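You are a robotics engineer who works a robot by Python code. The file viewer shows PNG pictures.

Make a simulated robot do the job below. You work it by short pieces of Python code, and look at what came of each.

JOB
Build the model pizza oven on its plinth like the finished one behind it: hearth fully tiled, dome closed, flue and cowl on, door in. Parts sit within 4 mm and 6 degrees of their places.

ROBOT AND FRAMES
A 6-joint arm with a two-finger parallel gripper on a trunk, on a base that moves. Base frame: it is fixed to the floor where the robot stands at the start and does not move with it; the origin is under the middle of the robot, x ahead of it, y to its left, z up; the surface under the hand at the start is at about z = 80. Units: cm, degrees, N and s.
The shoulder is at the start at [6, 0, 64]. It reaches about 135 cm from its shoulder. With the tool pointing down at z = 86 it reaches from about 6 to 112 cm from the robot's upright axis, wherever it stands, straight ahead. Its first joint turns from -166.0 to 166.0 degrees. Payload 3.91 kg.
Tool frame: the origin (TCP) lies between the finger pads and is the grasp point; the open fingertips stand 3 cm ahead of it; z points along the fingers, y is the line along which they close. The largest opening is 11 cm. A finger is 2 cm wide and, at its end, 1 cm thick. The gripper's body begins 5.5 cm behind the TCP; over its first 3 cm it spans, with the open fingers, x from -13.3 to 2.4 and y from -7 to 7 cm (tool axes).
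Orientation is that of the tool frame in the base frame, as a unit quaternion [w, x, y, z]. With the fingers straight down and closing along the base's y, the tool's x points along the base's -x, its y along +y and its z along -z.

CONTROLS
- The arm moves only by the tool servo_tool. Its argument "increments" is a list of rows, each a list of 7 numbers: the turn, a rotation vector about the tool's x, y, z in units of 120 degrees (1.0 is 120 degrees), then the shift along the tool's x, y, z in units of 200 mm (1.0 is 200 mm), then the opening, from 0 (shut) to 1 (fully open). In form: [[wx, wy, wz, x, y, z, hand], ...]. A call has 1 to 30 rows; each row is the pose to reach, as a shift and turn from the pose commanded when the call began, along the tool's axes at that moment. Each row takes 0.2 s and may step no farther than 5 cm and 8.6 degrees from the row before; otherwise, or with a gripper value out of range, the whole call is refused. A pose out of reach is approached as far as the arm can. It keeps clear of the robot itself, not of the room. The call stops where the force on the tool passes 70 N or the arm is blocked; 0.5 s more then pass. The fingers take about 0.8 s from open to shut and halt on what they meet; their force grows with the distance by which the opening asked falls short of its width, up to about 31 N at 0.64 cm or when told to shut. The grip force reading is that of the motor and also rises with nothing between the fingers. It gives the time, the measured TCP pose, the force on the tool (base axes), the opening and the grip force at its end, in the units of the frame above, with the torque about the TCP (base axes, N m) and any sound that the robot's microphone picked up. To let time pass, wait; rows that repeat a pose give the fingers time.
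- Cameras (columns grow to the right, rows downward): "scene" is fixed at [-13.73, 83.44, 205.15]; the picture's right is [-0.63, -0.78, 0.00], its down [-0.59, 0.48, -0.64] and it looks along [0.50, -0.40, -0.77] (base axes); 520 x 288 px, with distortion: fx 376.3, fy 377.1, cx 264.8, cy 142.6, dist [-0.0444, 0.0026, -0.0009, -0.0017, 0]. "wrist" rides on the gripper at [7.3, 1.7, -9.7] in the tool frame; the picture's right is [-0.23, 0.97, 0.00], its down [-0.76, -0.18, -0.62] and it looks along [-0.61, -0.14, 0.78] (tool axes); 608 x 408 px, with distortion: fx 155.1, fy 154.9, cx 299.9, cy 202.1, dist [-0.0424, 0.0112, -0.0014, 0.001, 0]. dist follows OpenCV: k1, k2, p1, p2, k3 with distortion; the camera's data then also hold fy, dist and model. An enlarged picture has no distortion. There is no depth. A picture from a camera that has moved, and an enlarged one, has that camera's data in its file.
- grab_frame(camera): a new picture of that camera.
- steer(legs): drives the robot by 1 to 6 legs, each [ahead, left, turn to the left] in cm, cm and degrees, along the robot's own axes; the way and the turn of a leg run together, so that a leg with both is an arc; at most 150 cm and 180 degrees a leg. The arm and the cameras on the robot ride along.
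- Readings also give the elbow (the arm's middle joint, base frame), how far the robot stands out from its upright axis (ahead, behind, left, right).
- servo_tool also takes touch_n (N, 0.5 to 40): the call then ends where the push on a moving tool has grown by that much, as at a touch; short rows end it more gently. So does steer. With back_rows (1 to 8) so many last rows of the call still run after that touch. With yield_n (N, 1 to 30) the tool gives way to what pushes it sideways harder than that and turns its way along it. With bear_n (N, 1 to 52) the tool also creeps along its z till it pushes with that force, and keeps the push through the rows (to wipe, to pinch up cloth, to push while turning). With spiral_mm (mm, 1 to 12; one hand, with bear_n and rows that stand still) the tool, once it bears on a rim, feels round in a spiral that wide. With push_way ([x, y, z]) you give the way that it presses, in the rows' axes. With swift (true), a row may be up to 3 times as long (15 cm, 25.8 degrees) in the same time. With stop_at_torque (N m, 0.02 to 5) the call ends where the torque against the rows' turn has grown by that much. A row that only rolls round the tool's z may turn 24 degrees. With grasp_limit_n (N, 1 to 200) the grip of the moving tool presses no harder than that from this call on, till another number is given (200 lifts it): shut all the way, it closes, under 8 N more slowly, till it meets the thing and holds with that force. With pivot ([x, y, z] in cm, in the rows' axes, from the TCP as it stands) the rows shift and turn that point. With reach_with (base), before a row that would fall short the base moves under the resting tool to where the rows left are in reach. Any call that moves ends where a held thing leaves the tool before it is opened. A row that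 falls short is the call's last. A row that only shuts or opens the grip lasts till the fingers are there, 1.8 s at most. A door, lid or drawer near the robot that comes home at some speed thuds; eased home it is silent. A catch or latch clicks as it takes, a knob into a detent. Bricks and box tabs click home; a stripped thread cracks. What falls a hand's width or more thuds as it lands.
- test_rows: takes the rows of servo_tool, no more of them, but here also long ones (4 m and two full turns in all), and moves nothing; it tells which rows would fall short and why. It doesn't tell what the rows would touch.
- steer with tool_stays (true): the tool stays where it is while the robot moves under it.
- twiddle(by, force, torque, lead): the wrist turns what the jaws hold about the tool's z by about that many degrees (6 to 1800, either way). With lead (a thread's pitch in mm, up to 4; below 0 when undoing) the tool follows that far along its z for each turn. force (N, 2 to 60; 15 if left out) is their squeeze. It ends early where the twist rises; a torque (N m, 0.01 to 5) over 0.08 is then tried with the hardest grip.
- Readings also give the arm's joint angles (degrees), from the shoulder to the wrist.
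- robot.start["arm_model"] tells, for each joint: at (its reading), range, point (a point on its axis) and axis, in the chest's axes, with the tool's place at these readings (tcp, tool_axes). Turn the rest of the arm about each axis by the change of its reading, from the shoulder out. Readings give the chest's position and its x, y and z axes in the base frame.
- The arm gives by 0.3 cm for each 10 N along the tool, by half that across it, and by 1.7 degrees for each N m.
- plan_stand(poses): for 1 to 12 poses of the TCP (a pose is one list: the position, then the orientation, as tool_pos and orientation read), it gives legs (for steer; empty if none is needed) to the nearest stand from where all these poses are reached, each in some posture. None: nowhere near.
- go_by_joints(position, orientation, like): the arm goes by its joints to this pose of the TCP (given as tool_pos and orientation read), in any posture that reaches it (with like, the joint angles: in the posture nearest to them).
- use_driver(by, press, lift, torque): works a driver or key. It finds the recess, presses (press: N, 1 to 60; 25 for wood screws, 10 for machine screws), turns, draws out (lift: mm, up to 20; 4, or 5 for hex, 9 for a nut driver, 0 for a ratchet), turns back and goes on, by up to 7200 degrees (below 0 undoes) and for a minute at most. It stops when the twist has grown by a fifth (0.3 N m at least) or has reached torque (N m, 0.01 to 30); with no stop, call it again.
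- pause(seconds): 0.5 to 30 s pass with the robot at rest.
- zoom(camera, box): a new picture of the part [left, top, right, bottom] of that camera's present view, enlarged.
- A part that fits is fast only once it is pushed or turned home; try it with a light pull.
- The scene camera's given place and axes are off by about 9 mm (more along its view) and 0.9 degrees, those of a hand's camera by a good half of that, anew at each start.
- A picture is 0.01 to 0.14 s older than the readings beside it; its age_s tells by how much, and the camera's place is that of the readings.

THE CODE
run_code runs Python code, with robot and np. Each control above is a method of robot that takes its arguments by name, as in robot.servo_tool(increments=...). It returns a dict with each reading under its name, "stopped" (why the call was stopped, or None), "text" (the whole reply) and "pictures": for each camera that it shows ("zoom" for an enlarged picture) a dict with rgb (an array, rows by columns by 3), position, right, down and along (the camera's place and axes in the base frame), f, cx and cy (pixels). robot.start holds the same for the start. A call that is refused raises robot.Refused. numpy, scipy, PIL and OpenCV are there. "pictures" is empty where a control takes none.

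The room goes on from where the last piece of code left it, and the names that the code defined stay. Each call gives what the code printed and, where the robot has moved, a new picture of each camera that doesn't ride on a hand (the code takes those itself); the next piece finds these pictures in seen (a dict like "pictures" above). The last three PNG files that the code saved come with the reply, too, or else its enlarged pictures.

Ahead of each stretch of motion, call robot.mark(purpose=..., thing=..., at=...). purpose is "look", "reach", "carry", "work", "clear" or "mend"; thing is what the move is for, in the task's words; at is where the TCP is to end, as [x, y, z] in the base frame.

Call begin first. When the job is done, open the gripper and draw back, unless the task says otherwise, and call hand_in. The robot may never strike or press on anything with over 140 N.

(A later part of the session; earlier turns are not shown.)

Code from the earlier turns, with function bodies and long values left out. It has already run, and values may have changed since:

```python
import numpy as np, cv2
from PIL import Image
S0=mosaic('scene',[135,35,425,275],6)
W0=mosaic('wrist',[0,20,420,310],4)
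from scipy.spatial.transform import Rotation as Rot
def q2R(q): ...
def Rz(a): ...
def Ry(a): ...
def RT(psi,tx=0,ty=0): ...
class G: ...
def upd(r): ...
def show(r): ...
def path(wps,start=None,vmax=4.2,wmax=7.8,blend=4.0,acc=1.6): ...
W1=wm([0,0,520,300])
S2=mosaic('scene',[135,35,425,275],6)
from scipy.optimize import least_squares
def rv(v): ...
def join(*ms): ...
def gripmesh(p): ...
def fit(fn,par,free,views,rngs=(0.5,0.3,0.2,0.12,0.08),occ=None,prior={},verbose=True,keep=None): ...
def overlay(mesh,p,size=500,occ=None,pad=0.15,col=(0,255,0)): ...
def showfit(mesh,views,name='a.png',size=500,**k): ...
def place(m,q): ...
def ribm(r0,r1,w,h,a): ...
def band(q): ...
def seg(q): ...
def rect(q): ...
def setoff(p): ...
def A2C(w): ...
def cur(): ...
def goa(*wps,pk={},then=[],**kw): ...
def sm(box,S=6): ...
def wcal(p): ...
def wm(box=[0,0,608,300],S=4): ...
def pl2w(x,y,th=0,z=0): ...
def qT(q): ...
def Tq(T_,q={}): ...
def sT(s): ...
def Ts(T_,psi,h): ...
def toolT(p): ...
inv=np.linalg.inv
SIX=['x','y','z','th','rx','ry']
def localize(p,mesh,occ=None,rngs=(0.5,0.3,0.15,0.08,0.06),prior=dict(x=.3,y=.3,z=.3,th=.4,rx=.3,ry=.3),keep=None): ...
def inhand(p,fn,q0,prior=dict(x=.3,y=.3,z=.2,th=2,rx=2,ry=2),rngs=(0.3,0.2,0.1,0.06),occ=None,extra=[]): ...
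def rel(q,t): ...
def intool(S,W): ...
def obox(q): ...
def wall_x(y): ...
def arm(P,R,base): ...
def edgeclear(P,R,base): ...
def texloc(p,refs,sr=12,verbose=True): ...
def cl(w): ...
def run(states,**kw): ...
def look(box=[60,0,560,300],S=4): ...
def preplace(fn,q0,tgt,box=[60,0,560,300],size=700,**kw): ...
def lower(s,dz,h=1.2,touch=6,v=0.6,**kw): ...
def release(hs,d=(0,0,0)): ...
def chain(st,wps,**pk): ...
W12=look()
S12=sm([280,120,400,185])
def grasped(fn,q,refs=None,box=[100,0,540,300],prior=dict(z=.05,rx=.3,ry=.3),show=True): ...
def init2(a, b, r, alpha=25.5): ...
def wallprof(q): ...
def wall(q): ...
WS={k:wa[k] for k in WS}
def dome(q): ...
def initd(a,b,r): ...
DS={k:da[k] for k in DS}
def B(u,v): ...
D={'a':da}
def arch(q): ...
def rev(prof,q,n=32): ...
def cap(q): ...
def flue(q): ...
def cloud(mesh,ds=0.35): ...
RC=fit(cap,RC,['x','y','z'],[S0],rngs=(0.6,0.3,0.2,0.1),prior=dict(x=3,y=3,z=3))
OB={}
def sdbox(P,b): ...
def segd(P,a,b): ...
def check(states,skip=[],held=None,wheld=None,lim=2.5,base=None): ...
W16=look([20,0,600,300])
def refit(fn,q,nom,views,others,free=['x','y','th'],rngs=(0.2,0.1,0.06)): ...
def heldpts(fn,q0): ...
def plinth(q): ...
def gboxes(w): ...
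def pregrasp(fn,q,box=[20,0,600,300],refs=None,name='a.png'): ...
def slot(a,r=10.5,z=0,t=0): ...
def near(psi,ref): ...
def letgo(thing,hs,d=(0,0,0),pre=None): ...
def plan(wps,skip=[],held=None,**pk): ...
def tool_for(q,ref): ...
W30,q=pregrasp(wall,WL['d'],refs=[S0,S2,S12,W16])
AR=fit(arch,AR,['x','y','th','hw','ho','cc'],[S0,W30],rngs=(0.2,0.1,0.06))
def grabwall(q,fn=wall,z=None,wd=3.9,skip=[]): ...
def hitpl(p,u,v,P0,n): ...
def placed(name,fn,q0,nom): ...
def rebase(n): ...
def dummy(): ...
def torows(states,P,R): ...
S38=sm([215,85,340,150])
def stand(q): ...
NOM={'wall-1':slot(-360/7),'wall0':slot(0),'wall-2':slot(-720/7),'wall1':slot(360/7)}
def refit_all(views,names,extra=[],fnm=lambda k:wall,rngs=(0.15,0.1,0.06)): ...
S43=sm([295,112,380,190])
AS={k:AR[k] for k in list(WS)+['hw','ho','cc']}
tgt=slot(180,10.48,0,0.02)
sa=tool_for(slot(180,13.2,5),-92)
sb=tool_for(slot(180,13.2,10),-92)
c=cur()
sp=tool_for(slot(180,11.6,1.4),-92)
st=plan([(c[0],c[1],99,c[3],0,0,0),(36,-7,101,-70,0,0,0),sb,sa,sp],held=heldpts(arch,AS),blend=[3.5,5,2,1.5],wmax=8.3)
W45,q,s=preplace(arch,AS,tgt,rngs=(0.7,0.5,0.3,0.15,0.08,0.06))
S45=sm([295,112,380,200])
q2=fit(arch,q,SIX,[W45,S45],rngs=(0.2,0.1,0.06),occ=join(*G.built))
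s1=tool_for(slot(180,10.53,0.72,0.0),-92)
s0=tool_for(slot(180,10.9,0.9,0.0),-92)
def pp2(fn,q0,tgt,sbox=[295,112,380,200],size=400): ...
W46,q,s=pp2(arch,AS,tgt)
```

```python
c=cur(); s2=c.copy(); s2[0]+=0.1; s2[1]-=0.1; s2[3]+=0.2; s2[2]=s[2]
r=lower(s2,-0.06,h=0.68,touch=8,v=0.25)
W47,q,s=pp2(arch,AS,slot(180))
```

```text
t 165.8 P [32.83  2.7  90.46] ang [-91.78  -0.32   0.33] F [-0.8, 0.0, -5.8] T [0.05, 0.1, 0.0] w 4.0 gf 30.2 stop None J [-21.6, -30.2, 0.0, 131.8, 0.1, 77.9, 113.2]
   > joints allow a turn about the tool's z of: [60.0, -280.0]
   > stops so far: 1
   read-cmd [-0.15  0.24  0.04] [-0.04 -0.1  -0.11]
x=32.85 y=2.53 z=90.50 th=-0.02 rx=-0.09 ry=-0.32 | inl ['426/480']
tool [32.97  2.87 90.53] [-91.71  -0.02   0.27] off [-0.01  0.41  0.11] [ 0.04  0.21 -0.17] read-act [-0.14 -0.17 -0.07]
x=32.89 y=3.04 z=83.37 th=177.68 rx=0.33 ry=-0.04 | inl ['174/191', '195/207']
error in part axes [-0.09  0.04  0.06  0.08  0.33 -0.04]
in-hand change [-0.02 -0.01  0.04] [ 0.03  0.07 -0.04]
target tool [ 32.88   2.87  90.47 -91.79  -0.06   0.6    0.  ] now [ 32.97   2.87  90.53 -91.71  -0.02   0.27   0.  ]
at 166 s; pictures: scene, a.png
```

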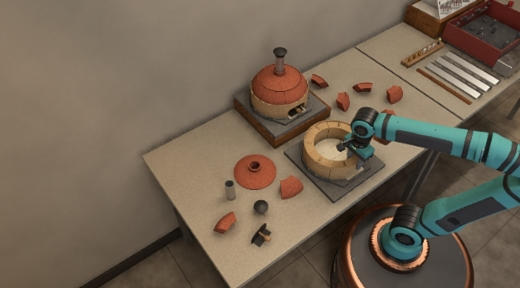

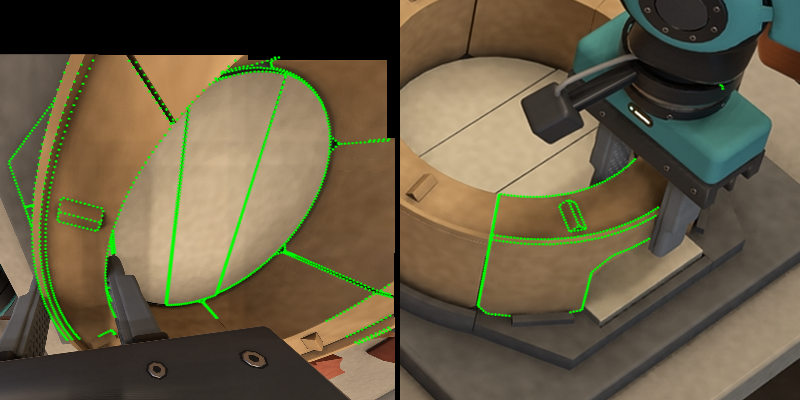

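```python
letgo('arch',[0.33,0.42,0.5],d=(-0.04,0,-0.1))
placed('arch',arch,AS,slot(180)); NOM['arch']=slot(180)
TILT=30.0; SS=2.15; NC=8.875
def dgrasp(q,psi_ref,back=0,h=0.5):
    psi=q['th']+90; k=round((psi_ref-psi)/180); psi+=180*k; tx=TILT if k%2==0 else -TILT
    t=np.radians(TILT); s_=SS-3-back; r_=NC*np.cos(t)+s_*np.sin(t); z_=NC*np.sin(t)-s_*np.cos(t)
    u=np.array([np.cos(np.radians(q['th'])),np.sin(np.radians(q['th']))])
    return np.array([q['x']+(r_-9)*u[0],q['y']+(r_-9)*u[1],q['z']+z_,psi,tx,0,h])
ZD=WS['h']
def dslot(k,dr=0,dz=0,dt=0): return slot(180+k*360/7,9+dr,ZD+dz,dt)
SEQ=[('f',-21,-1,36),('g',-80,-2,-15),('b',-124,-3,-67),('c',-173,-4,-118),('d',-59,-5,10),('e',-90,-6,-41),('a',-100,0,-92)]
gone=[]
for n,p0,k,p1 in SEQ:
    print(n,end=' '); b=check([A2C(dgrasp(D[n],p0,6)),A2C(dgrasp(D[n],p0,0,0.47))],skip=gone,lim=3); gone.append('dome_'+n)
    a0=dgrasp(D[n],p0); a1=dgrasp(dslot(k),p1)
    for a_ in (a0,a1):
        mid=cur(); mid[2]=105; seq=[mid,np.r_[a_[:2],105,a_[3:]],a_]
        stt=path([A2C(w) for w in seq],start=G.C,vmax=8,wmax=15)
        print('    ',a_[:5],robot.test_rows(increments=torows(stt,G.C[:3],RT(*G.C[3:6])))['text'][:150])
```

```text
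t 167.1 P [32.85  2.65 90.35] ang [-91.62  -0.48   0.49] F [-0.5, 0.0, 0.0] T [-0.02, 0.01, -0.01] w 5.47 gf 0.0 stop None J [-21.5, -30.3, 0.0, 132.0, 0.2, 77.8, 113.1]
   > mean force: [0.18, 0.13, -0.22]
   > joints allow a turn about the tool's z of: [60.0, -280.0]
   > stops so far: 1
   read-cmd [-0.09  0.19  0.03] [ 0.12 -0.26  0.06]
f 2 rows; near: table-hand 0.73@1.0, dome_f-fing 0.79@1.0, dome_e-box 2.77@1.0
     [ 41.51 -32.58  85.32 -20.85 -30.  ] every row is in reach
     [ 39.     8.51  95.46  36.17 -30.  ] every row is in reach
g 2 rows; near: table-hand 0.73@1.0, dome_g-fing 0.79@1.0, door-fing 1.87@0.5, door-body 1.99@1.0, door-box 2.76@1.0, cowl-box 2.92@1.0
     [ 45.01  53.84  85.32 -79.6  -30.  ] every row is in reach
     [ 45.2    9.65  95.46 -15.25 -30.  ] every row is in reach
b 2 rows; near: table-hand 0.73@1.0, dome_b-fing 0.79@1.0, dome_e-box 2.77@1.0
     [  62.14  -38.16   85.32 -123.67  -30.  ] every row is in reach
     [ 49.96   5.52  95.46 -66.68 -30.  ] every row is in reach
c 2 rows; near: model-body 0.4@0.0, table-hand 0.73@1.0, dome_c-fing 0.79@1.0, model-arm 1.1@1.0, model-box 2.1@0.0
     [  80.14  -23.99   85.32 -173.01  -30.  ] would fall short: row 11, 12, 13 (row 11: joint 6 at its end (1 is at the shoulder); short by 5.9 cm and 1.0 degrees; another posture of the arm reach
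     [  49.7    -0.78   95.46 -118.11  -30.  ] every row is in reach
d 2 rows; near: table-hand 0.73@1.0, dome_d-fing 0.8@1.0, model-cam 2.29@0.5
     [ 63.96 -23.52  85.32 -59.28  30.  ] every row is in reach
     [44.61 -4.49 95.46 10.46 30.  ] every row is in reach
e 2 rows; near: table-hand 0.73@1.0, dome_e-fing 0.8@1.0
     [ 51.96 -46.36  85.32 -89.67  30.  ] every row is in reach
     [ 38.53  -2.84  95.46 -40.97  30.  ] every row is in reach
a 2 rows; near: p_wall1-box -2.07@1.0, p_wall2-box -1.28@1.0, table-hand 0.73@1.0, dome_a-fing 0.8@1.0
     [ 44.36  26.06  85.32 -99.64  30.  ] every row is in reach
     [ 36.04   2.95  95.46 -92.4   30.  ] every row is in reach
at 167 s; pictures: scene
```

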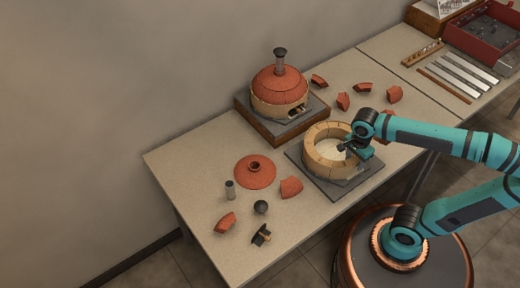

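```python
AM=robot.start['arm_model']
def fk(J):
    T_=np.eye(4); pts=[]
    for a,a0,p,ax in zip(J,AM['at'],AM['point'],AM['axis']):
        p=np.array(p); pts.append((T_[:3,:3]@p+T_[:3,3],T_[:3,:3]@np.array(ax))); R=rv(np.array(ax)*(a-a0)); M_=np.eye(4); M_[:3,:3]=R; M_[:3,3]=p-R@p; T_=T_@M_
    return T_[:3,:3]@np.array(AM['tcp'])+T_[:3,3],T_[:3,:3]@np.array(AM['tool_axes']).T,pts
def ik(s,base):
    ch=np.array([base[0]+6.2,base[1],63.9]); az=np.degrees(np.arctan2(s[1]-ch[1],s[0]-ch[0])); R=RT(*s[3:6]); Cm=Ry(0.2)
    def res(x):
        P,Rf,_=fk(np.insert(x,2,0)); return np.r_[Cm@P+ch-s[:3],Rot.from_matrix(Cm@Rf@R.T).as_rotvec()*30]
    x=least_squares(res,[-az,10,95,0,75,az-s[3]]).x; return np.insert(x,2,0)
print(ik(cur(),G.base),G.last['joint angles'])
GP={30.0:(2.15,8.875),27.5:(2.3,8.93)}
def dgrasp(q,psi_ref,back=0,h=0.5,t=30.0):
    SS,NC=GP[t]
    psi=q['th']+90; k=round((psi_ref-psi)/180); psi+=180*k; tx=t if k%2==0 else -t
    t=np.radians(t); s_=SS-3-back; r_=NC*np.cos(t)+s_*np.sin(t); z_=NC*np.sin(t)-s_*np.cos(t)
    u=np.array([np.cos(np.radians(q['th'])),np.sin(np.radians(q['th']))])
    return np.array([q['x']+(r_-9)*u[0],q['y']+(r_-9)*u[1],q['z']+z_,psi,tx,0,h])
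for by in(-8,0,5,10):
    print(by,ik(dgrasp(D['c'],-173,0,t=27.5),(0,by)),ik(dgrasp(D['c'],-173,0,t=27.5)+[0,0,12,0,0,0,0],(0,by))[6],[round(edgeclear(dgrasp(D[n],0)[:3],RT(*dgrasp(D[n],0)[3:6]),(0,by)),1) for n in 'bcdeg'])
RC=fit(cap,RC,['x','y','z'],[S0,S38],rngs=(0.2,0.1))
SEQ=[('a',80,-1,36),('f',-21,-2,-15),('g',-80,-3,-67),('c',-173,-4,-118),('b',56,-5,10),('d',-59,-6,-41),('e',-90,0,-92)]
gone=[]
for n,p0,k,p1 in SEQ:
    t=27.5 if n=='c' else 30.0
    print(n,end=' '); b=check([A2C(dgrasp(D[n],p0,3 if n=='c' else 5,t=t)),A2C(dgrasp(D[n],p0,0,0.45,t=t))],skip=gone,lim=3,base=(0,5)); gone.append('dome_'+n)
    print('   ',ik(dgrasp(D[n],p0,t=t),(0,5)),ik(dgrasp(dslot(k),p1,t=t),(0,5)))
dummy()
```

```text
[-22.4  -29.92   0.   131.75   0.14  78.   114.08] [-21.5, -30.3, 0.0, 132.0, 0.2, 77.8, 113.1]
-8 [  5.32  16.06   0.    96.21 -30.03  64.64 180.07] 173.9248299510401 [16.1, 10.0, 11.9, 12.5, 15.0]
0 [ 11.47  17.14   0.    94.69 -29.75  62.19 174.29] 168.14420852458346 [15.5, 10.0, 11.8, 11.8, 16.0]
5 [ 15.19  18.21   0.    93.16 -29.36  60.89 170.61] 164.5067772890023 [15.1, 10.0, 11.6, 11.4, 16.7]
10 [ 18.78  19.57   0.    91.18 -28.82  59.79 166.9 ] 160.87204447883198 [14.7, 9.8, 11.4, 10.9, 17.5]
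x=77.91(±0.04) y=2.32(±0.04) z=100.83(±0.05) | inl ['296/347', '136/142']
a 2 rows; near: dome_a-fing 0.69@1.0, table-hand 0.79@1.0, p_wall2-cam 1.7@1.0, p_wall1-cam 1.71@1.0
    [-21.93  -3.4    0.   119.93  15.09  89.63 -62.03] [  6.77 -19.18   0.   122.6   21.59  97.41 -44.12]
f 2 rows; near: dome_f-fing 0.68@1.0, table-hand 0.79@1.0, dome_e-box 2.77@1.0
    [ 55.98   0.93   0.   115.24  24.36  82.81 -42.35] [  7.96 -21.76   0.   124.4   30.77  75.36  -0.16]
g 2 rows; near: dome_g-fing 0.68@1.0, table-hand 0.79@1.0, door-fing 1.93@0.5, door-body 1.99@1.0, door-box 2.76@1.0, cowl-box 2.92@1.0
    [-58.58  -0.42   0.   116.86 -30.84  46.88 156.22] [  5.62 -24.03   0.   125.89  17.65  52.6   53.45]
c 2 rows; near: table-hand 0.43@1.0, dome_c-fing 0.57@1.0, model-arm 1.91@1.0, model-body 2.12@0.0, model-box 2.94@0.0
    [ 15.19  18.21   0.    93.16 -29.36  60.89 170.61] [  2.13 -23.01   0.   125.23 -14.65  53.52 122.18]
b 2 rows; near: dome_b-fing 0.68@1.0, table-hand 0.79@1.0, dome_d-box 2.77@1.0
    [ 38.19   4.34   0.   111.33   3.99  34.37 -97.21] [ -1.15 -21.87   0.   124.48 -30.9   74.4   -1.59]
d 2 rows; near: dome_d-fing 0.69@1.0, table-hand 0.79@1.0, model-cam 2.29@0.0
    [ 19.15  13.6    0.    99.59 -22.55  87.35  45.34] [ -0.08 -19.25   0.   122.65 -22.39  96.75  42.41]
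e 2 rows; near: dome_e-fing 0.69@1.0, table-hand 0.79@1.0
    [ 42.37  18.54   0.    92.66 -19.83  91.58  50.8 ] [  3.32 -18.12   0.   121.82  -0.55 106.21  89.09]
at 167 s; pictures: n.png
```

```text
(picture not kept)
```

```python
c=cur(); robot.mark(purpose='clear',thing='arch',at=[float(c[0]),float(c[1]),98.0])
r=goa((c[0],c[1],98,c[3],0,0,0.52),quiet=True)
g0=dgrasp(D['a'],80); robot.mark(purpose='reach',thing='dome segment',at=[float(v) for v in g0[:3]])
def drive(legs):
    n0=len(G.hist); ws=np.mean([Rot.from_matrix(q2R(r_['orientation'])@RT(*C[3:6]).T).as_rotvec(degrees=True) for C,r_ in G.hist[-3:]],0)
    r=robot.steer(legs=legs); upd(r); show(r); print(r['robot x, y, heading'])
    G.base=np.array(r['robot x, y, heading'][:2]); G.off=np.array([-0.05,0.2,0.0]); G.aoff=np.zeros(3); G.C=np.r_[G.P,G.a,G.C[6]]; return r
r=drive([[0,18.5,0]])
c=cur()
st=plan([(38,26,97,0,0,0,0.5),dgrasp(D['a'],80,10),dgrasp(D['a'],80,5.5)],blend=[4,2],wmax=8.2)
print(robot.test_rows(increments=torows(st,G.C[:3],RT(*G.C[3:6])))['text']); dummy()
```

```text
t 170.5 P [32.72 20.82 98.1 ] ang [-91.78  -0.48   0.17] F [-0.1, -0.7, 0.5] T [0.0, -0.01, -0.01] w 5.7 gf 0.0 stop None J [-21.8, -30.7, 0.0, 124.3, 0.0, 85.9, 113.5]
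   > stops so far: 1
[0.25, 10.2, 0.2]
25 rows; near: dome_a-fing 2.46@24.0
every row is in reach
at 170 s; pictures: scene, n.png
```

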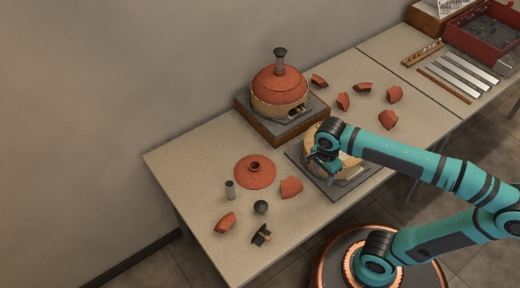

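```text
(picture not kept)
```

```python
r=run(st)
W48,q=pregrasp(dome,D['a'],refs=[S0,S2,W0,W1,W12])
S48=sm([295,112,385,200]); G.placed['arch']=dict(G.placed['arch']); refit_all([S48],['wall-2','wall-1','wall0','wall1','wall2','arch'],fnm=lambda k:arch if k=='arch' else wall)
```

```text
t 175.8 P [47.17 25.23 89.92] ang [ 80.29 -30.17   0.18] F [-0.6, 0.5, -1.0] T [-0.01, 0.02, 0.0] w 5.58 gf 0.0 stop None J [-14.8, -4.3, 0.0, 115.6, 12.0, 96.2, -67.1]
   > joints allow a turn about the tool's z of: [240.0, -100.0]
   > stops so far: 1
   read-cmd [ 0.04 -0.17 -0.16] [-0.07 -0.17  0.18]
tex 173 172 corr [-0.16  0.17  0.09  0.03 -0.09  0.08] tool [47.2  25.56 89.94] [ 80.2  -29.97   0.06] read-act [-0.03 -0.33 -0.02]
x=42.63 y=26.33 th=170.49 | inl ['158/165']
moved [-0.02 -0.02  0.13]
wall-2 error in part axes [-0.03  0.    0.    0.35  0.    0.  ]
wall-1 error in part axes [-0.02  0.04  0.    0.97  0.    0.  ]
wall0 error in part axes [-0.08  0.09  0.   -1.37  0.    0.  ]
wall1 error in part axes [ 0.02 -0.1   0.   -0.51  0.    0.  ]
wall2 error in part axes [ 0.   -0.12  0.   -0.14  0.    0.  ]
arch error in part axes [-0.05  0.01  0.    0.08  0.    0.  ]
at 176 s; pictures: scene, a.png
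```

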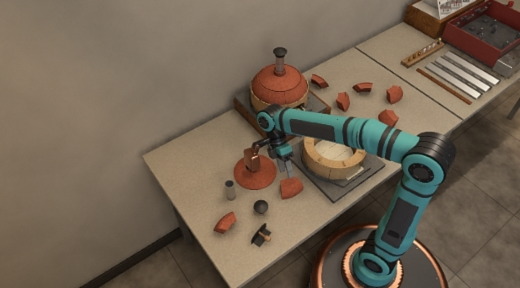

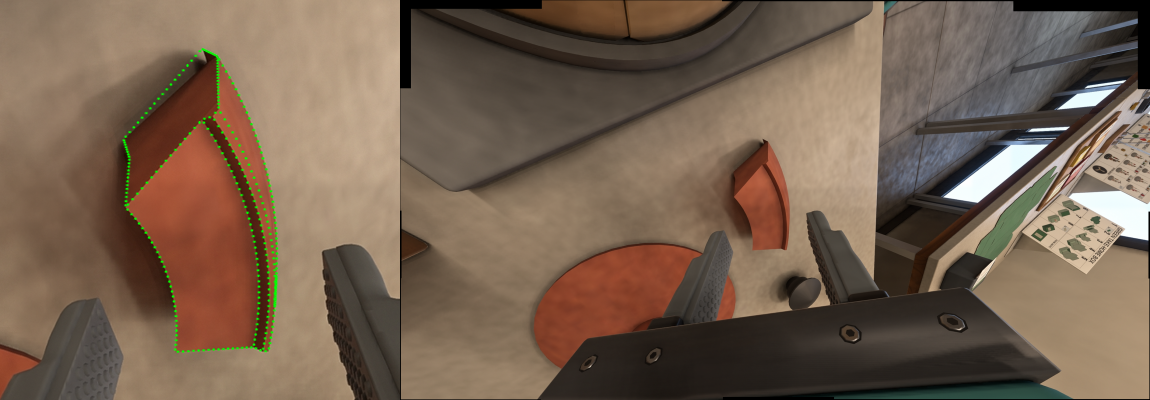

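```python
def setplaced(k,fn,q):
    i=5+list(G.placed).index(k); G.placed[k].update(q); G.built[i]=fn(G.placed[k])
setplaced('wall-1',wall,slot(-360/7,10.44,0,-0.01)); setplaced('wall0',wall,slot(0,10.53,0,0.07))
def grabdome(q,t=30.0,h=0.46,wd=3.5):
    g=dgrasp(q,G.C[3],0,h,t); g1=dgrasp(q,G.C[3],2.8,h+0.02,t)
    st=plan([g1,g],vmax=2.2,blend=1.0)
    assert min(v[0] for v in G.b.values())>0.3
    st=np.vstack([st]+[np.r_[st[-1][:6],x] for x in cl(wd)]); r=run(st)
    H0=inv(sT(g))@qT(q)
    p,q2=grasped(dome,q,prior=dict(z=.1,rx=1.5,ry=2.5))
    D_=inv(H0)@G.H; print('vs plan',D_[:3,3],Rot.from_matrix(D_[:3,:3]).as_rotvec(degrees=True))
    return p,q2
W49,q=grabdome(q)
```

```text
6 rows; near: dome_a-fing 0.72@5.0, table-hand 0.76@5.0, p_wall2-cam 1.7@5.0, p_wall1-cam 1.71@5.0
t 178.4 P [44.3  25.79 85.22] ang [ 80.78 -30.37  -0.1 ] F [1.2, 1.4, -1.1] T [0.03, 0.06, 0.01] w 3.66 gf 30.5 stop None J [-16.2, -5.3, 0.0, 121.8, 12.6, 91.0, -67.5]
   > mean force: [0.64, -0.09, 0.07]
   > joints allow a turn about the tool's z of: [240.0, -100.0]
   > stops so far: 1
   read-cmd [ 0.03 -0.09 -0.25] [ 0.13 -0.34 -0.05]
x=42.56 y=26.32 z=80.23 th=170.35 rx=0.05 ry=0.78 | inl ['146/154']
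H [ 0.02 -0.98  5.31] [-0.    1.   -0.    0.86  0.    0.51  0.51  0.   -0.86]
vs plan [0.07 0.02 0.08] [ 0.05  0.78 -0.14]
at 178 s; pictures: scene, g.png
```

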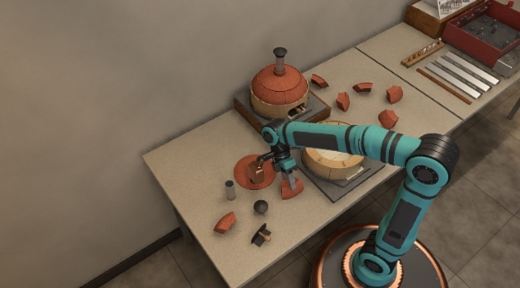

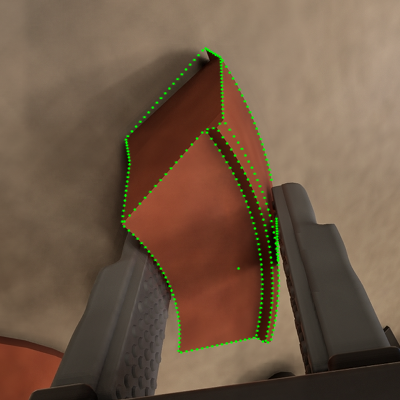

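```python
del OB['dome_a']; rebase(3) if False else None
k_=-1; tgt=dslot(k_,0.02)
s=tool_for(tgt,36); sp=tool_for(dslot(k_,0.05,1.4),36); sa=tool_for(dslot(k_,0.5,4.0),36)
robot.mark(purpose='carry',thing='dome segment',at=[float(v) for v in s[:3]])
c=cur(); up=c.copy(); up[2]=sa[2]; up[3]-=6; up[6]=0
st=plan([up,sa,sp],held=heldpts(dome,DS),blend=[3.5,1.5])
assert sorted(v[0] for k,v in G.b.items() if k[0]!='table')[0]>0.6
r=run(st)
W50,q,s=preplace(dome,DS,tgt,rngs=(0.7,0.5,0.3,0.15,0.08,0.06))
```

```text
11 rows; near: p_wall2-held 0.96@10.0, p_arch-held 0.97@10.0, table-hand 1.11@0.0, p_wall2-cam 1.7@0.0, p_wall1-cam 1.71@0.0
t 181.4 P [39.15  8.14 96.65] ang [ 36.3  -30.85  -0.11] F [0.1, -0.7, -3.5] T [-0.04, -0.03, 0.0] w 3.66 gf 30.9 stop None J [15.0, -17.9, 0.0, 120.6, 19.1, 101.6, -51.7]
   > joints allow a turn about the tool's z of: [210.0, -110.0]
   > stops so far: 1
   read-cmd [ 0.15 -0.14 -0.25] [-0.21 -0.04  0.01]
x=39.22 y=7.95 z=96.56 th=-0.07 rx=0.15 ry=0.05 | inl ['740/903']
tool [39.18  8.35 96.61] [ 36.41 -30.66  -0.13] off [ 0.19  0.07 -0.29] [-0.09  0.15 -0.01] read-act [-0.03 -0.21  0.04]
x=38.07 y=9.83 z=91.54 th=126.22 rx=0.00 ry=0.25 | inl ['142/155']
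in-hand change [-0.01  0.01  0.  ] [0.06 0.13 0.01]
error in part axes [-0.14 -0.03  1.25  0.04  0.    0.25]
target tool [ 39.09   8.43  95.35  36.37 -30.91  -0.14   0.  ] now [ 39.18   8.35  96.61  36.41 -30.66  -0.13   0.  ]
at 181 s; pictures: scene, a.png
```

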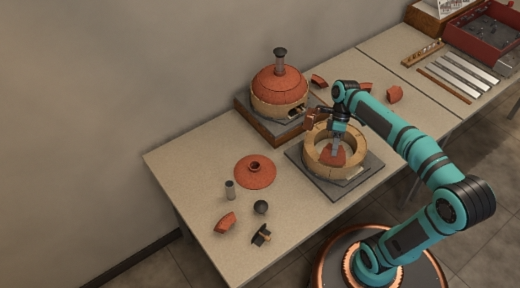

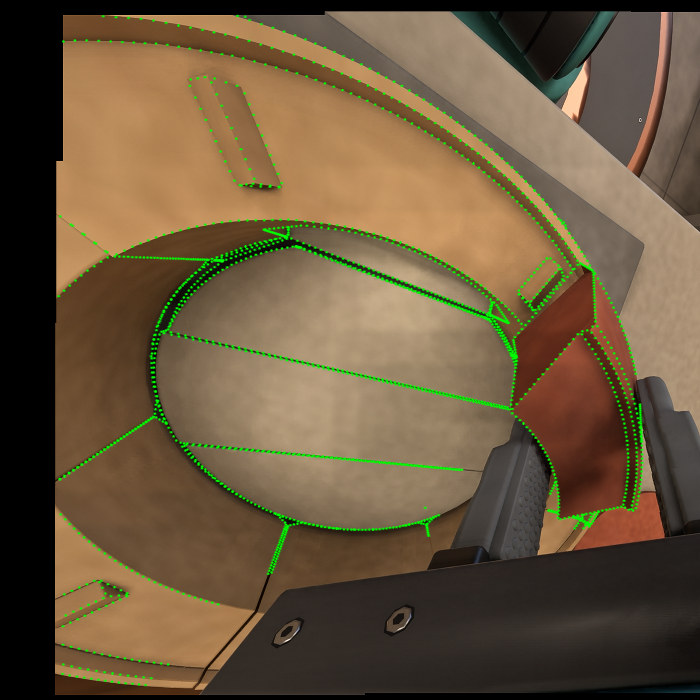

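```python
s=tool_for(dslot(k_,0.02,0,-0.04),36)
r=lower(s,-0.08,h=0.8,touch=6,v=0.4)
W51,q,s=pp2(dome,DS,dslot(k_),sbox=[295,112,380,190])
```

```text
t 182.9 P [39.18  8.2  95.48] ang [ 36.3  -30.85  -0.11] F [2.4, -3.5, 0.9] T [-0.07, -0.06, 0.01] w 3.66 gf 30.4 stop None J [14.7, -17.9, 0.0, 121.8, 19.1, 100.3, -51.8]
   > joints allow a turn about the tool's z of: [220.0, -110.0]
   > stops so far: 1
   read-cmd [ 0.24 -0.18 -0.07] [-0.17  0.2   0.02]
x=39.29 y=8.01 z=95.44 th=-0.16 rx=0.21 ry=0.24 | inl ['665/810']
tool [39.1   8.55 95.4 ] [ 36.43 -30.46  -0.13] off [ 0.17  0.17 -0.15] [-0.04  0.59 -0.01] read-act [ 0.08 -0.35  0.08]
x=38.01 y=10.02 z=90.34 th=126.13 rx=-0.08 ry=0.35 | inl ['146/155', '81/87']
error in part axes [ 0.07 -0.09  0.06 -0.04 -0.08  0.35]
in-hand change [-0.   -0.01  0.01] [-0.08 -0.09 -0.1 ]
target tool [ 39.1    8.42  95.34  36.43 -30.81  -0.04   0.  ] now [ 39.1    8.55  95.4   36.43 -30.46  -0.13   0.  ]
at 183 s; pictures: scene, a.png
```

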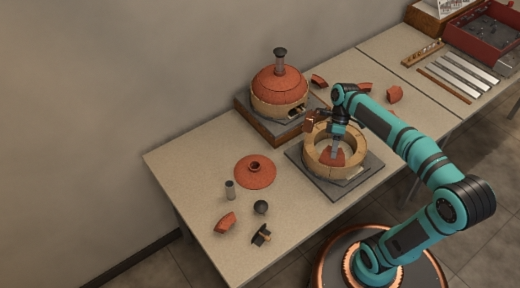

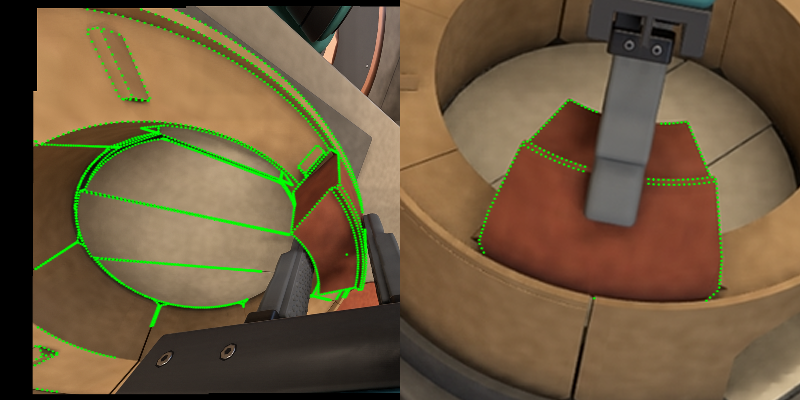

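```python
def uvec(th,dr=0,dt=0,dz=0): return tuple(Rz(th)@[dr,dt,dz])
letgo('dome segment',[0,0.3,0.38,0.46],d=uvec(tgt['th'],-0.1,0.02,0.02))
def settled(name,fn,q0,nom,sbox=[295,105,385,190]):
    p=look(); S=sm(sbox); env=join(*G.built); q=dict(q0,**nom)
    localize(p,env,occ=fn(q),rngs=(0.3,0.15,0.08,0.06))
    q=fit(fn,q,SIX,[p,S],rngs=(0.2,0.1,0.06),occ=join(env,gripmesh(p)),prior=dict(x=.2,y=.2,z=.2,th=1,rx=1,ry=1)); rel(q,nom)
    q.update(z=nom['z'],rx=0,ry=0); placed(name,fn,q0,q); NOM[name]=nom
    Image.fromarray(np.hstack([overlay(fn(q),p,300,pad=0.3,occ=env),overlay(fn(q),S,300,pad=0.5,occ=join(env,gripmesh(p)))])).save('a.png'); return p
W52=settled('d-1',dome,DS,dslot(k_))
```

```text
t 184.3 P [39.16  8.2  95.44] ang [ 36.13 -31.14   0.09] F [-0.4, -0.8, -1.0] T [0.0, 0.04, -0.02] w 5.06 gf 0.0 stop None J [14.8, -17.8, 0.0, 121.8, 19.2, 100.5, -51.8]
   > mean force: [-0.04, -0.53, -0.44]
   > joints allow a turn about the tool's z of: [220.0, -110.0]
   > stops so far: 1
   read-cmd [ 0.18 -0.09 -0.13] [-0.34 -0.09  0.22]
x=39.27 y=7.93 z=95.35 th=-0.17 rx=0.11 ry=0.02 | inl ['640/802']
tool [39.11  8.51 95.41] [ 36.32 -30.93   0.1 ] off [ 0.13  0.22 -0.17] [-0.15  0.13  0.22] read-act [ 0.05 -0.31  0.03]
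x=38.02 y=9.98 z=90.29 th=126.09 rx=-0.09 ry=-0.04 | inl ['154/162', '82/87']
error in part axes [ 0.03 -0.07  0.   -0.09 -0.09 -0.04]
at 184 s; pictures: scene, a.png
```

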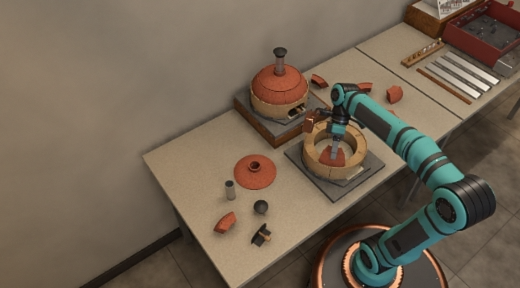

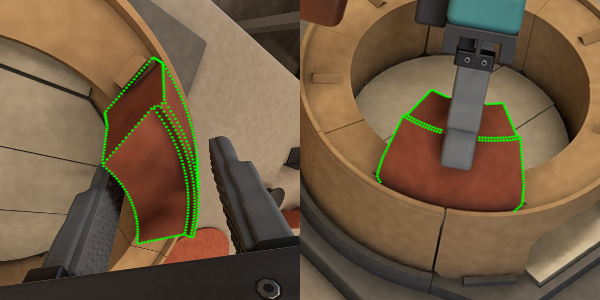

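```python
def backoff(d):
    c=cur(); c[:3]-=RT(*c[3:6])[:,2]*d; return c
def okplan(m=1.2,after=2.5,skip=('table',)):
    bad=[(k,v) for k,v in G.b.items() if k[0] not in skip and v[0]<(m if v[1]>after else 0.5)]
    assert not bad,bad
def todome(n,psi,via=[],t=30.0,back=5.5,zt=102,blend=None,refs=None):
    g=dgrasp(D[n],psi,t=t); robot.mark(purpose='reach',thing='dome segment',at=[float(v) for v in g[:3]])
    b0=backoff(7.5); b0[6]=0.48
    g1=dgrasp(D[n],psi,back+4,t=t); g2=dgrasp(D[n],psi,back,t=t)
    st=plan([b0]+via+[g1,g2],blend=blend or [3]+[6]*len(via)+[2],wmax=8.2); okplan()
    txt=robot.test_rows(increments=torows(st[:30],G.C[:3],RT(*G.C[3:6])))['text']; assert 'every row' in txt,txt
    run(st); return pregrasp(dome,D[n],refs=refs)
W53,q=todome('f',-21,via=[(41,-18,101.5,-5,-30,0,0.5)],refs=[S0,S2,S12,W16,W30])
```

```text
16 rows; near: p_d-1-fing 0.73@0.0, p_wall2-fing 2.25@0.0, p_arch-fing 2.31@0.0, dome_f-fing 2.45@15.0
t 188.7 P [ 40.28 -35.31  90.01] ang [-20.75 -30.32  -0.11] F [-0.3, 0.4, -0.4] T [0.03, -0.01, -0.03] w 5.46 gf 0.1 stop None J [60.9, 5.0, 0.0, 105.3, 22.6, 90.1, -44.4]
   > joints allow a turn about the tool's z of: [210.0, -120.0]
   > stops so far: 1
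   read-cmd [-0.12  0.05 -0.24] [-0.05 -0.2   0.11]
tex 256 256 corr [ 0.14  0.35  0.07  0.   -0.02  0.16] tool [ 40.38 -34.89  90.04] [-20.75 -30.17  -0.01] read-act [-0.1  -0.42 -0.03]
x=42.11 y=-30.96 th=69.30 | inl ['153/165']
moved [-0.01 -0.01  0.15]
at 189 s; pictures: scene, a.png
```

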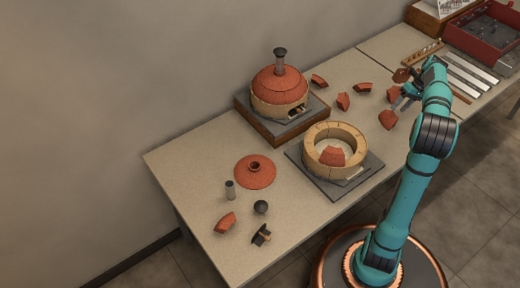

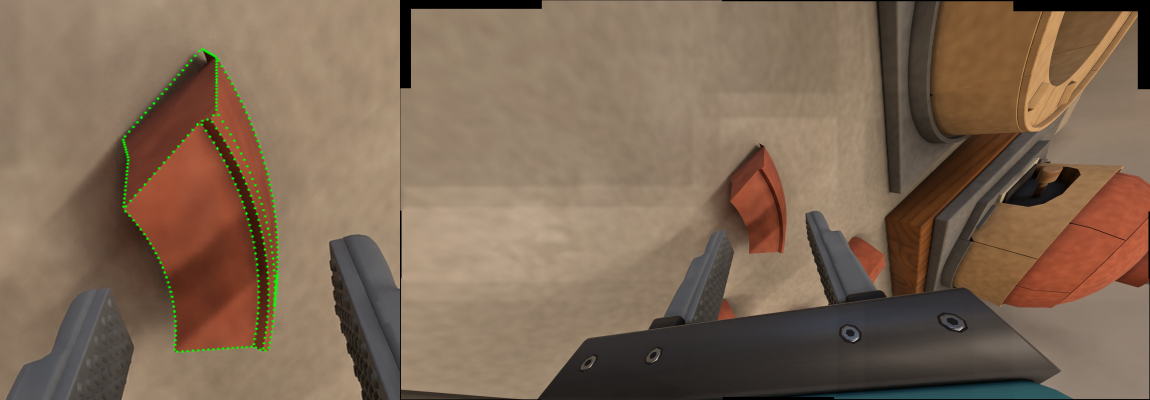

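```python
def carrydome(n,k,psi,side,via=[],dz_hi=7.2,off=None,blend=None,first=None,dr=0.15):
    tgt=dslot(k,0.0); s=tool_for(tgt,psi)
    sp=tool_for(dslot(k,dr,1.4,0.6*side),psi); sb=tool_for(dslot(k,dr+0.3,4.0,1.3*side),psi); sa=tool_for(dslot(k,dr+0.4,dz_hi,1.7*side),psi)
    robot.mark(purpose='carry',thing='dome segment',at=[float(v) for v in s[:3]])
    if off is not None: G.off=np.array(off)
    G.aoff*=0; c=cur(); up=c.copy(); up[2]=sa[2]-3; up[6]=0
    wp=(first or [up])+via+[sa,sb,sp]
    st=plan(wp,held=heldpts(dome,DS),blend=blend or [4]*(len(wp)-3)+[2,1],wmax=8.2)
    bad=[(k_,v) for k_,v in G.b.items() if k_[0]!='table' and v[0]<(1.0 if v[1]<len(st)-2.5 else 0.45)]; assert not bad,bad
    txt=robot.test_rows(increments=torows(st[:30],G.C[:3],RT(*G.C[3:6])))['text']; assert 'every row' in txt,txt
    run(st); return preplace(dome,DS,tgt,rngs=(0.7,0.5,0.3,0.15,0.08,0.06),size=500)
W54,q=grabdome(q,wd=3.6); del OB['dome_f']
assert abs(G.w-3.65)<0.2
k_=-2
W55,q,s=carrydome('f',k_,-15,-1,off=(0.1,0.25,-0.2))
```

```text
6 rows; near: dome_f-fing 0.74@5.0, table-hand 0.76@5.0
t 191.0 P [ 41.83 -33.1   85.43] ang [-20.76 -30.27   0.01] F [-0.4, 0.2, 0.0] T [-0.02, 0.01, 0.03] w 3.66 gf 31.0 stop None J [58.8, 5.4, 0.0, 110.1, 23.5, 84.7, -44.7]
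   > mean force: [-0.29, 0.2, -0.03]
   > joints allow a turn about the tool's z of: [210.0, -120.0]
   > stops so far: 1
   read-cmd [ 0.31 -0.04 -0.1 ] [-0.11 -0.32  0.22]
x=41.88 y=-30.79 z=80.20 th=70.03 rx=0.22 ry=0.93 | inl ['151/158']
H [ 0.28 -0.99  5.34] [ 0.01  1.   -0.    0.86 -0.01  0.51  0.51 -0.01 -0.86]
vs plan [0.08 0.28 0.06] [0.22 0.93 0.73]
18 rows; near: p_d-1-held 0.62@17.0, p_wall1-held 0.93@17.0, p_wall2-held 0.97@17.0, table-hand 1.12@0.0, p_d-1-fing 2.12@17.0
t 195.4 P [46.09  9.26 96.81] ang [-15.99 -30.73  -0.38] F [0.8, 0.7, -2.2] T [-0.05, -0.02, -0.01] w 3.66 gf 30.2 stop None J [16.6, -20.2, 0.0, 122.1, 31.4, 79.8, -6.9]
   > joints allow a turn about the tool's z of: [180.0, -160.0]
   > stops so far: 1
   read-cmd [ 0.18  0.09 -0.16] [-0.13  0.21 -0.13]
x=46.17 y=9.14 z=96.80 th=-0.17 rx=0.16 ry=0.05 | inl ['609/704']
tool [46.02  9.46 96.74] [-15.76 -30.72  -0.46] off [ 0.11  0.29 -0.23] [ 0.1   0.21 -0.21] read-act [ 0.07 -0.2   0.07]
x=46.33 y=11.34 z=91.64 th=74.69 rx=-0.42 ry=0.10 | inl ['140/147']
in-hand change [ 0.01 -0.03  0.  ] [-0.24 -0.11 -0.05]
error in part axes [ 0.18 -0.64  1.36 -0.06 -0.42  0.1 ]
target tool [ 45.38   9.44  95.37 -15.95 -30.82   0.03   0.  ] now [ 46.02   9.46  96.74 -15.76 -30.72  -0.46   0.  ]
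at 195 s; pictures: scene, g.png, a.png
```

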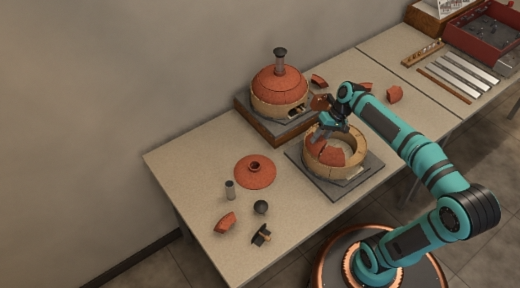

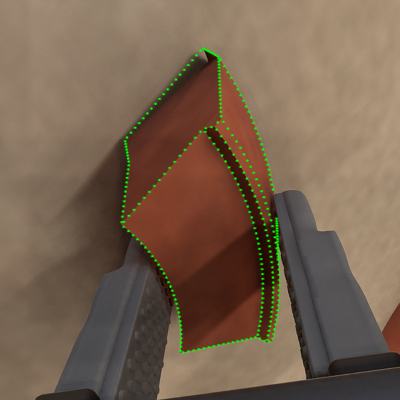

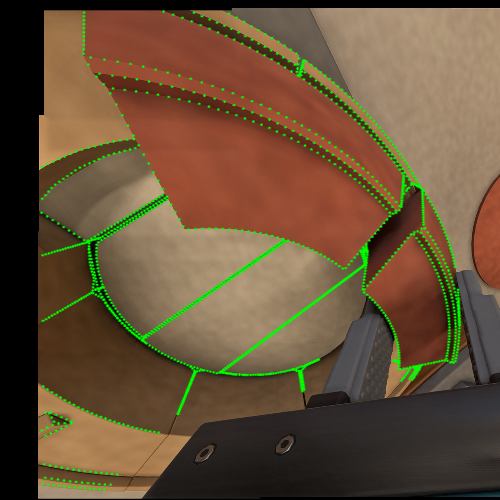

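```python
s=tool_for(dslot(k_,0.0,0,-0.13),-15)
r=lower(s,-0.08,h=0.8,touch=6,v=0.35)
W56,q,s=pp2(dome,DS,dslot(k_),sbox=[295,105,385,190],size=300)
```

```text
t 197.1 P [45.65  9.04 95.46] ang [-16.16 -30.92   0.17] F [-0.5, 0.5, -2.1] T [-0.01, -0.05, 0.0] w 3.66 gf 30.2 stop None J [16.9, -20.3, 0.0, 123.6, 31.6, 79.2, -7.7]
   > joints allow a turn about the tool's z of: [180.0, -160.0]
   > stops so far: 1
   read-cmd [ 0.25 -0.07 -0.07] [-0.11  0.12 -0.07]
x=45.64 y=8.84 z=95.46 th=-0.22 rx=0.02 ry=0.13 | inl ['561/637']
tool [45.56  9.37 95.38] [-16.01 -30.89  -0.02] off [ 0.16  0.26 -0.14] [ 0.04  0.14 -0.26] read-act [ 0.09 -0.33  0.08]
x=45.86 y=11.28 z=90.29 th=74.60 rx=-0.10 ry=-0.27 | inl ['127/130', '104/105']
error in part axes [ 0.   -0.21  0.01 -0.14 -0.1  -0.27]
in-hand change [ 0.02 -0.01 -0.01] [-0.06 -0.2  -0.06]
target tool [ 45.38   9.44  95.39 -15.92 -30.62   0.1    0.  ] now [ 45.56   9.37  95.38 -16.01 -30.89  -0.02   0.  ]
at 197 s; pictures: scene, a.png
```

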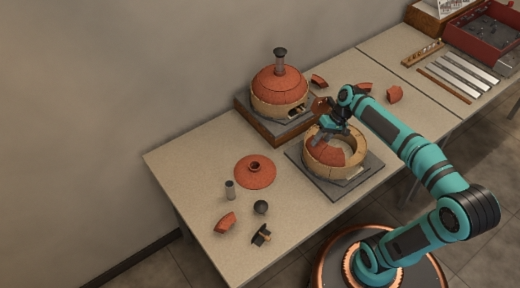

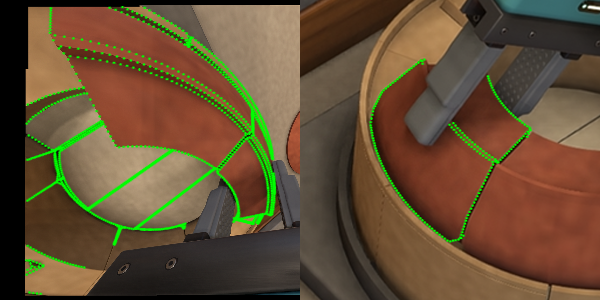

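```python
th=dslot(k_)['th']
letgo('dome segment',[0,0.3,0.38,0.46],d=uvec(th,0.01,0.17,0.03))
W57=settled('d-2',dome,DS,dslot(k_))
```

```text
t 198.6 P [45.48  9.17 95.3 ] ang [-16.41 -31.19   0.65] F [0.0, -0.3, 0.0] T [0.0, 0.02, -0.05] w 5.05 gf 0.1 stop None J [17.0, -20.2, 0.0, 123.6, 31.7, 79.5, -7.6]
   > mean force: [0.07, -0.11, -0.25]
   > joints allow a turn about the tool's z of: [180.0, -160.0]
   > stops so far: 1
   read-cmd [ 0.24  0.01 -0.26] [-0.36 -0.16  0.4 ]
x=45.50 y=8.90 z=95.16 th=-0.10 rx=0.13 ry=0.07 | inl ['547/626']
tool [45.5   9.38 95.36] [-16.3  -30.97   0.52] off [ 0.26  0.21 -0.19] [-0.25  0.06  0.27] read-act [-0.02 -0.21 -0.06]
x=45.70 y=11.31 z=90.30 th=74.79 rx=-0.56 ry=-0.14 | inl ['121/123', '96/99']
error in part axes [-0.01 -0.05  0.01  0.04 -0.56 -0.14]
at 199 s; pictures: scene, a.png
```

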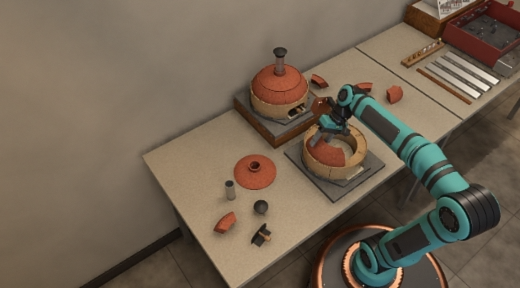

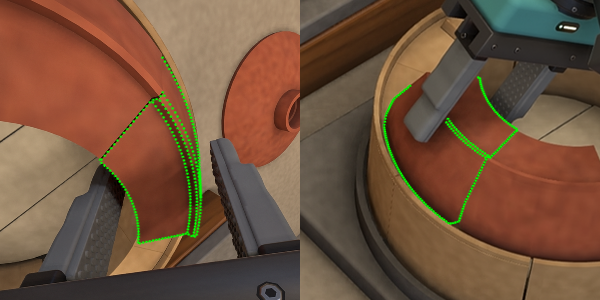

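```python
W58,q=todome('g',-80,via=[(42.5,32,103,-50,-30,0,0.5)],refs=[S0,S2,W0,W1,W12])
```

```text
17 rows; near: p_d-2-fing 0.64@0.0, p_d-1-fing 1.72@0.0, door-fing 2.18@16.0, p_wall1-fing 2.33@0.0, p_wall2-fing 2.43@0.0, dome_g-fing 2.45@16.0
t 202.4 P [41.93 53.09 90.12] ang [-79.48 -29.78  -0.11] F [0.3, 0.4, -0.6] T [-0.03, 0.0, -0.04] w 5.44 gf 0.0 stop None J [-57.8, -8.6, 0.0, 119.7, -28.1, 51.2, 151.7]
   > joints allow a turn about the tool's z of: [20.0, -320.0]
   > stops so far: 1
   read-cmd [-0.11 -0.04 -0.16] [-0.13  0.28  0.16]
tex 818 816 corr [ 0.12 -0.08  0.04  0.06  0.11  0.07] tool [42.12 53.02 90.09] [-79.56 -29.74  -0.12] read-act [-0.19  0.07  0.03]
x=46.72 y=54.18 th=10.47 | inl ['155/165']
moved [0.01 0.02 0.07]
at 202 s; pictures: scene, a.png
```

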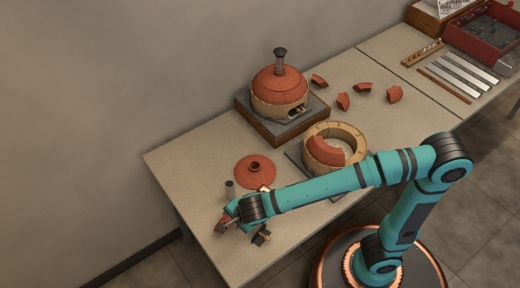

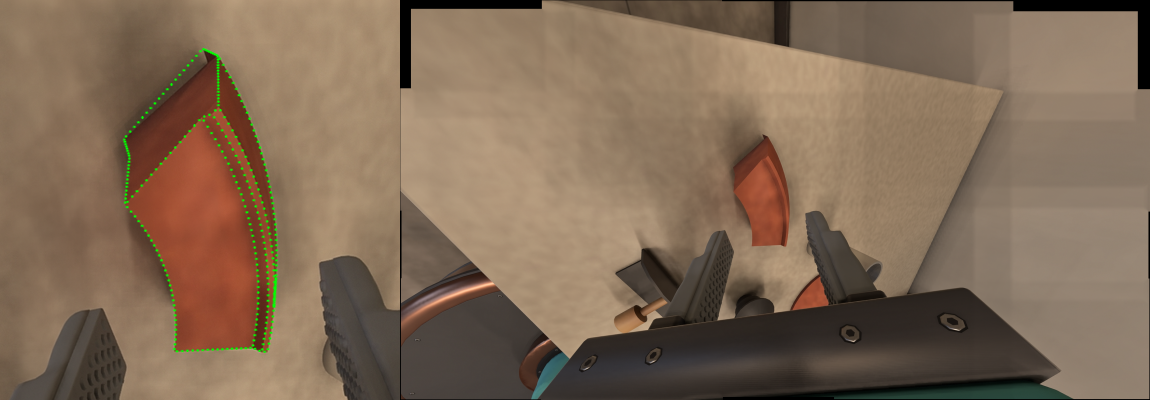

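```python
W59,q=grabdome(q,wd=3.6); del OB['dome_g']
assert abs(G.w-3.65)<0.2
k_=-3
W60,q,s=carrydome('g',k_,-67,-1,off=(0.15,0.22,-0.17),dz_hi=7.6)
```

```text
6 rows; near: dome_g-fing 0.73@5.0, table-hand 0.76@5.0, door-fing 1.73@1.5, door-body 1.99@5.0
t 205.3 P [45.07 54.14 85.28] ang [-79.42 -30.2   -0.25] F [-0.5, 0.5, 0.6] T [0.01, -0.03, 0.0] w 3.61 gf 30.2 stop None J [-55.8, -4.7, 0.0, 121.2, -30.2, 45.5, 153.2]
   > mean force: [-0.34, -0.31, -0.03]
   > joints allow a turn about the tool's z of: [20.0, -320.0]
   > stops so far: 1
   read-cmd [ 0.14  0.17 -0.23] [-0.11  0.11 -0.1 ]
x=46.85 y=54.09 z=80.18 th=9.54 rx=0.18 ry=0.53 | inl ['140/152']
H [-0.11 -0.97  5.38] [-0.02  1.   -0.    0.86  0.02  0.51  0.51  0.01 -0.86]
vs plan [ 0.11 -0.11  0.03] [ 0.18  0.53 -0.93]
20 rows; near: p_d-2-held 0.63@19.0, p_wall0-held 0.93@19.0, p_wall1-held 0.97@19.0, table-hand 1.13@0.0, p_d-2-fing 1.83@19.0, door-body 1.97@0.0
t 209.7 P [49.79  4.64 96.86] ang [-65.75 -30.49  -0.18] F [0.0, -0.1, -2.8] T [0.0, 0.02, 0.03] w 3.61 gf 30.5 stop None J [15.9, -23.2, 0.0, 123.9, 22.9, 57.0, 41.1]
   > joints allow a turn about the tool's z of: [130.0, -210.0]
   > stops so far: 1
   read-cmd [-0.21 -0.19 -0.12] [-0.11  0.04  0.03]
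x=49.82 y=4.47 z=96.91 th=-0.09 rx=0.06 ry=0.20 | inl ['591/684']
tool [49.89  4.79 96.92] [-65.73 -30.7   -0.25] off [-0.1  -0.04 -0.05] [-0.08 -0.17 -0.04] read-act [-0.1  -0.15 -0.06]
x=51.70 y=5.46 z=91.81 th=23.24 rx=-0.07 ry=-0.25 | inl ['137/140']
in-hand change [ 0.01 -0.    0.  ] [-0.04 -0.08  0.03]
error in part axes [-0.16 -0.75  1.52 -0.07 -0.07 -0.25]
target tool [ 49.77   5.54  95.41 -65.7  -30.45  -0.16   0.  ] now [ 49.89   4.79  96.92 -65.73 -30.7   -0.25   0.  ]
at 210 s; pictures: scene, g.png, a.png
```

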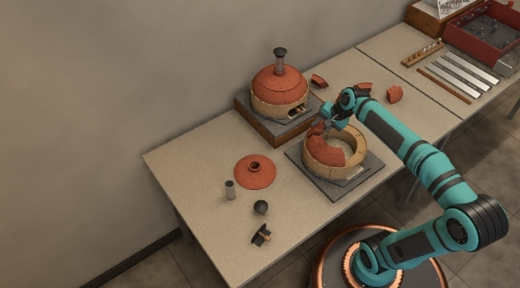

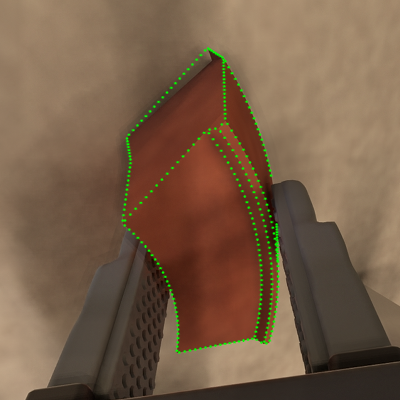

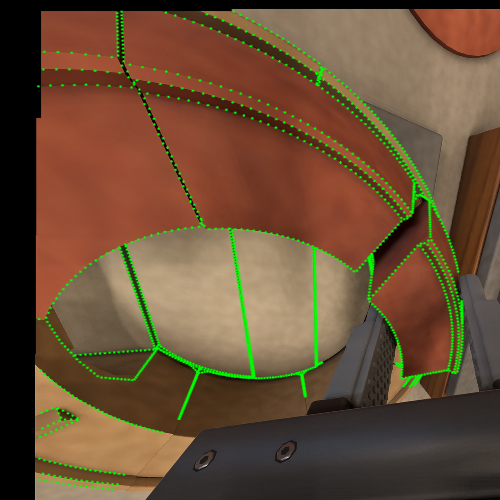

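```python
s=tool_for(dslot(k_,0.02,0,-0.04),-67)
r=lower(s,-0.08,h=0.8,touch=6,v=0.35)
W61,q,s=pp2(dome,DS,dslot(k_),sbox=[295,105,385,190],size=300)
```

```text
!!! STOPPED stopped in row 7: the force on the tool changed by as much as was asked; the commanded pose now lies on the row's line, as far along as the tool got
t 211.8 P [49.85  5.31 95.5 ] ang [-65.81 -30.14  -0.09] F [-1.1, -0.7, -1.8] T [-0.08, 0.11, -0.1] w 3.61 gf 30.2 stop stopped in row 7: the force on the tool changed by as much as was asked; the commanded pose now lies on the row's line, as far along as the tool got J [14.5, -23.1, 0.0, 125.3, 22.5, 55.5, 41.8]
   > joints allow a turn about the tool's z of: [130.0, -210.0]
   > stops so far: 1
   > stopped in row 7: the force on the tool changed by as much as was asked; the commanded pose now lies on the row's line, as far along as the tool got
   read-cmd [-0.1  -0.04 -0.05] [0. 0. 0.]
x=49.89 y=5.15 z=95.58 th=-0.15 rx=-0.07 ry=0.02 | inl ['524/626']
tool [49.87  5.6  95.45] [-65.5  -30.21  -0.16] off [-0.09  0.25 -0.1 ] [ 0.31 -0.06 -0.06] read-act [-0.02 -0.29  0.05]
x=51.63 y=6.26 z=90.31 th=23.50 rx=-0.08 ry=0.25 | inl ['122/126', '78/89']
error in part axes [ 0.09  0.02  0.03  0.18 -0.08  0.25]
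in-hand change [ 0.   -0.   -0.01] [-0.08  0.   -0.02]
target tool [ 49.77   5.54  95.42 -65.73 -30.46  -0.07   0.  ] now [ 49.87   5.6   95.45 -65.5  -30.21  -0.16   0.  ]
at 212 s; pictures: scene, a.png
```

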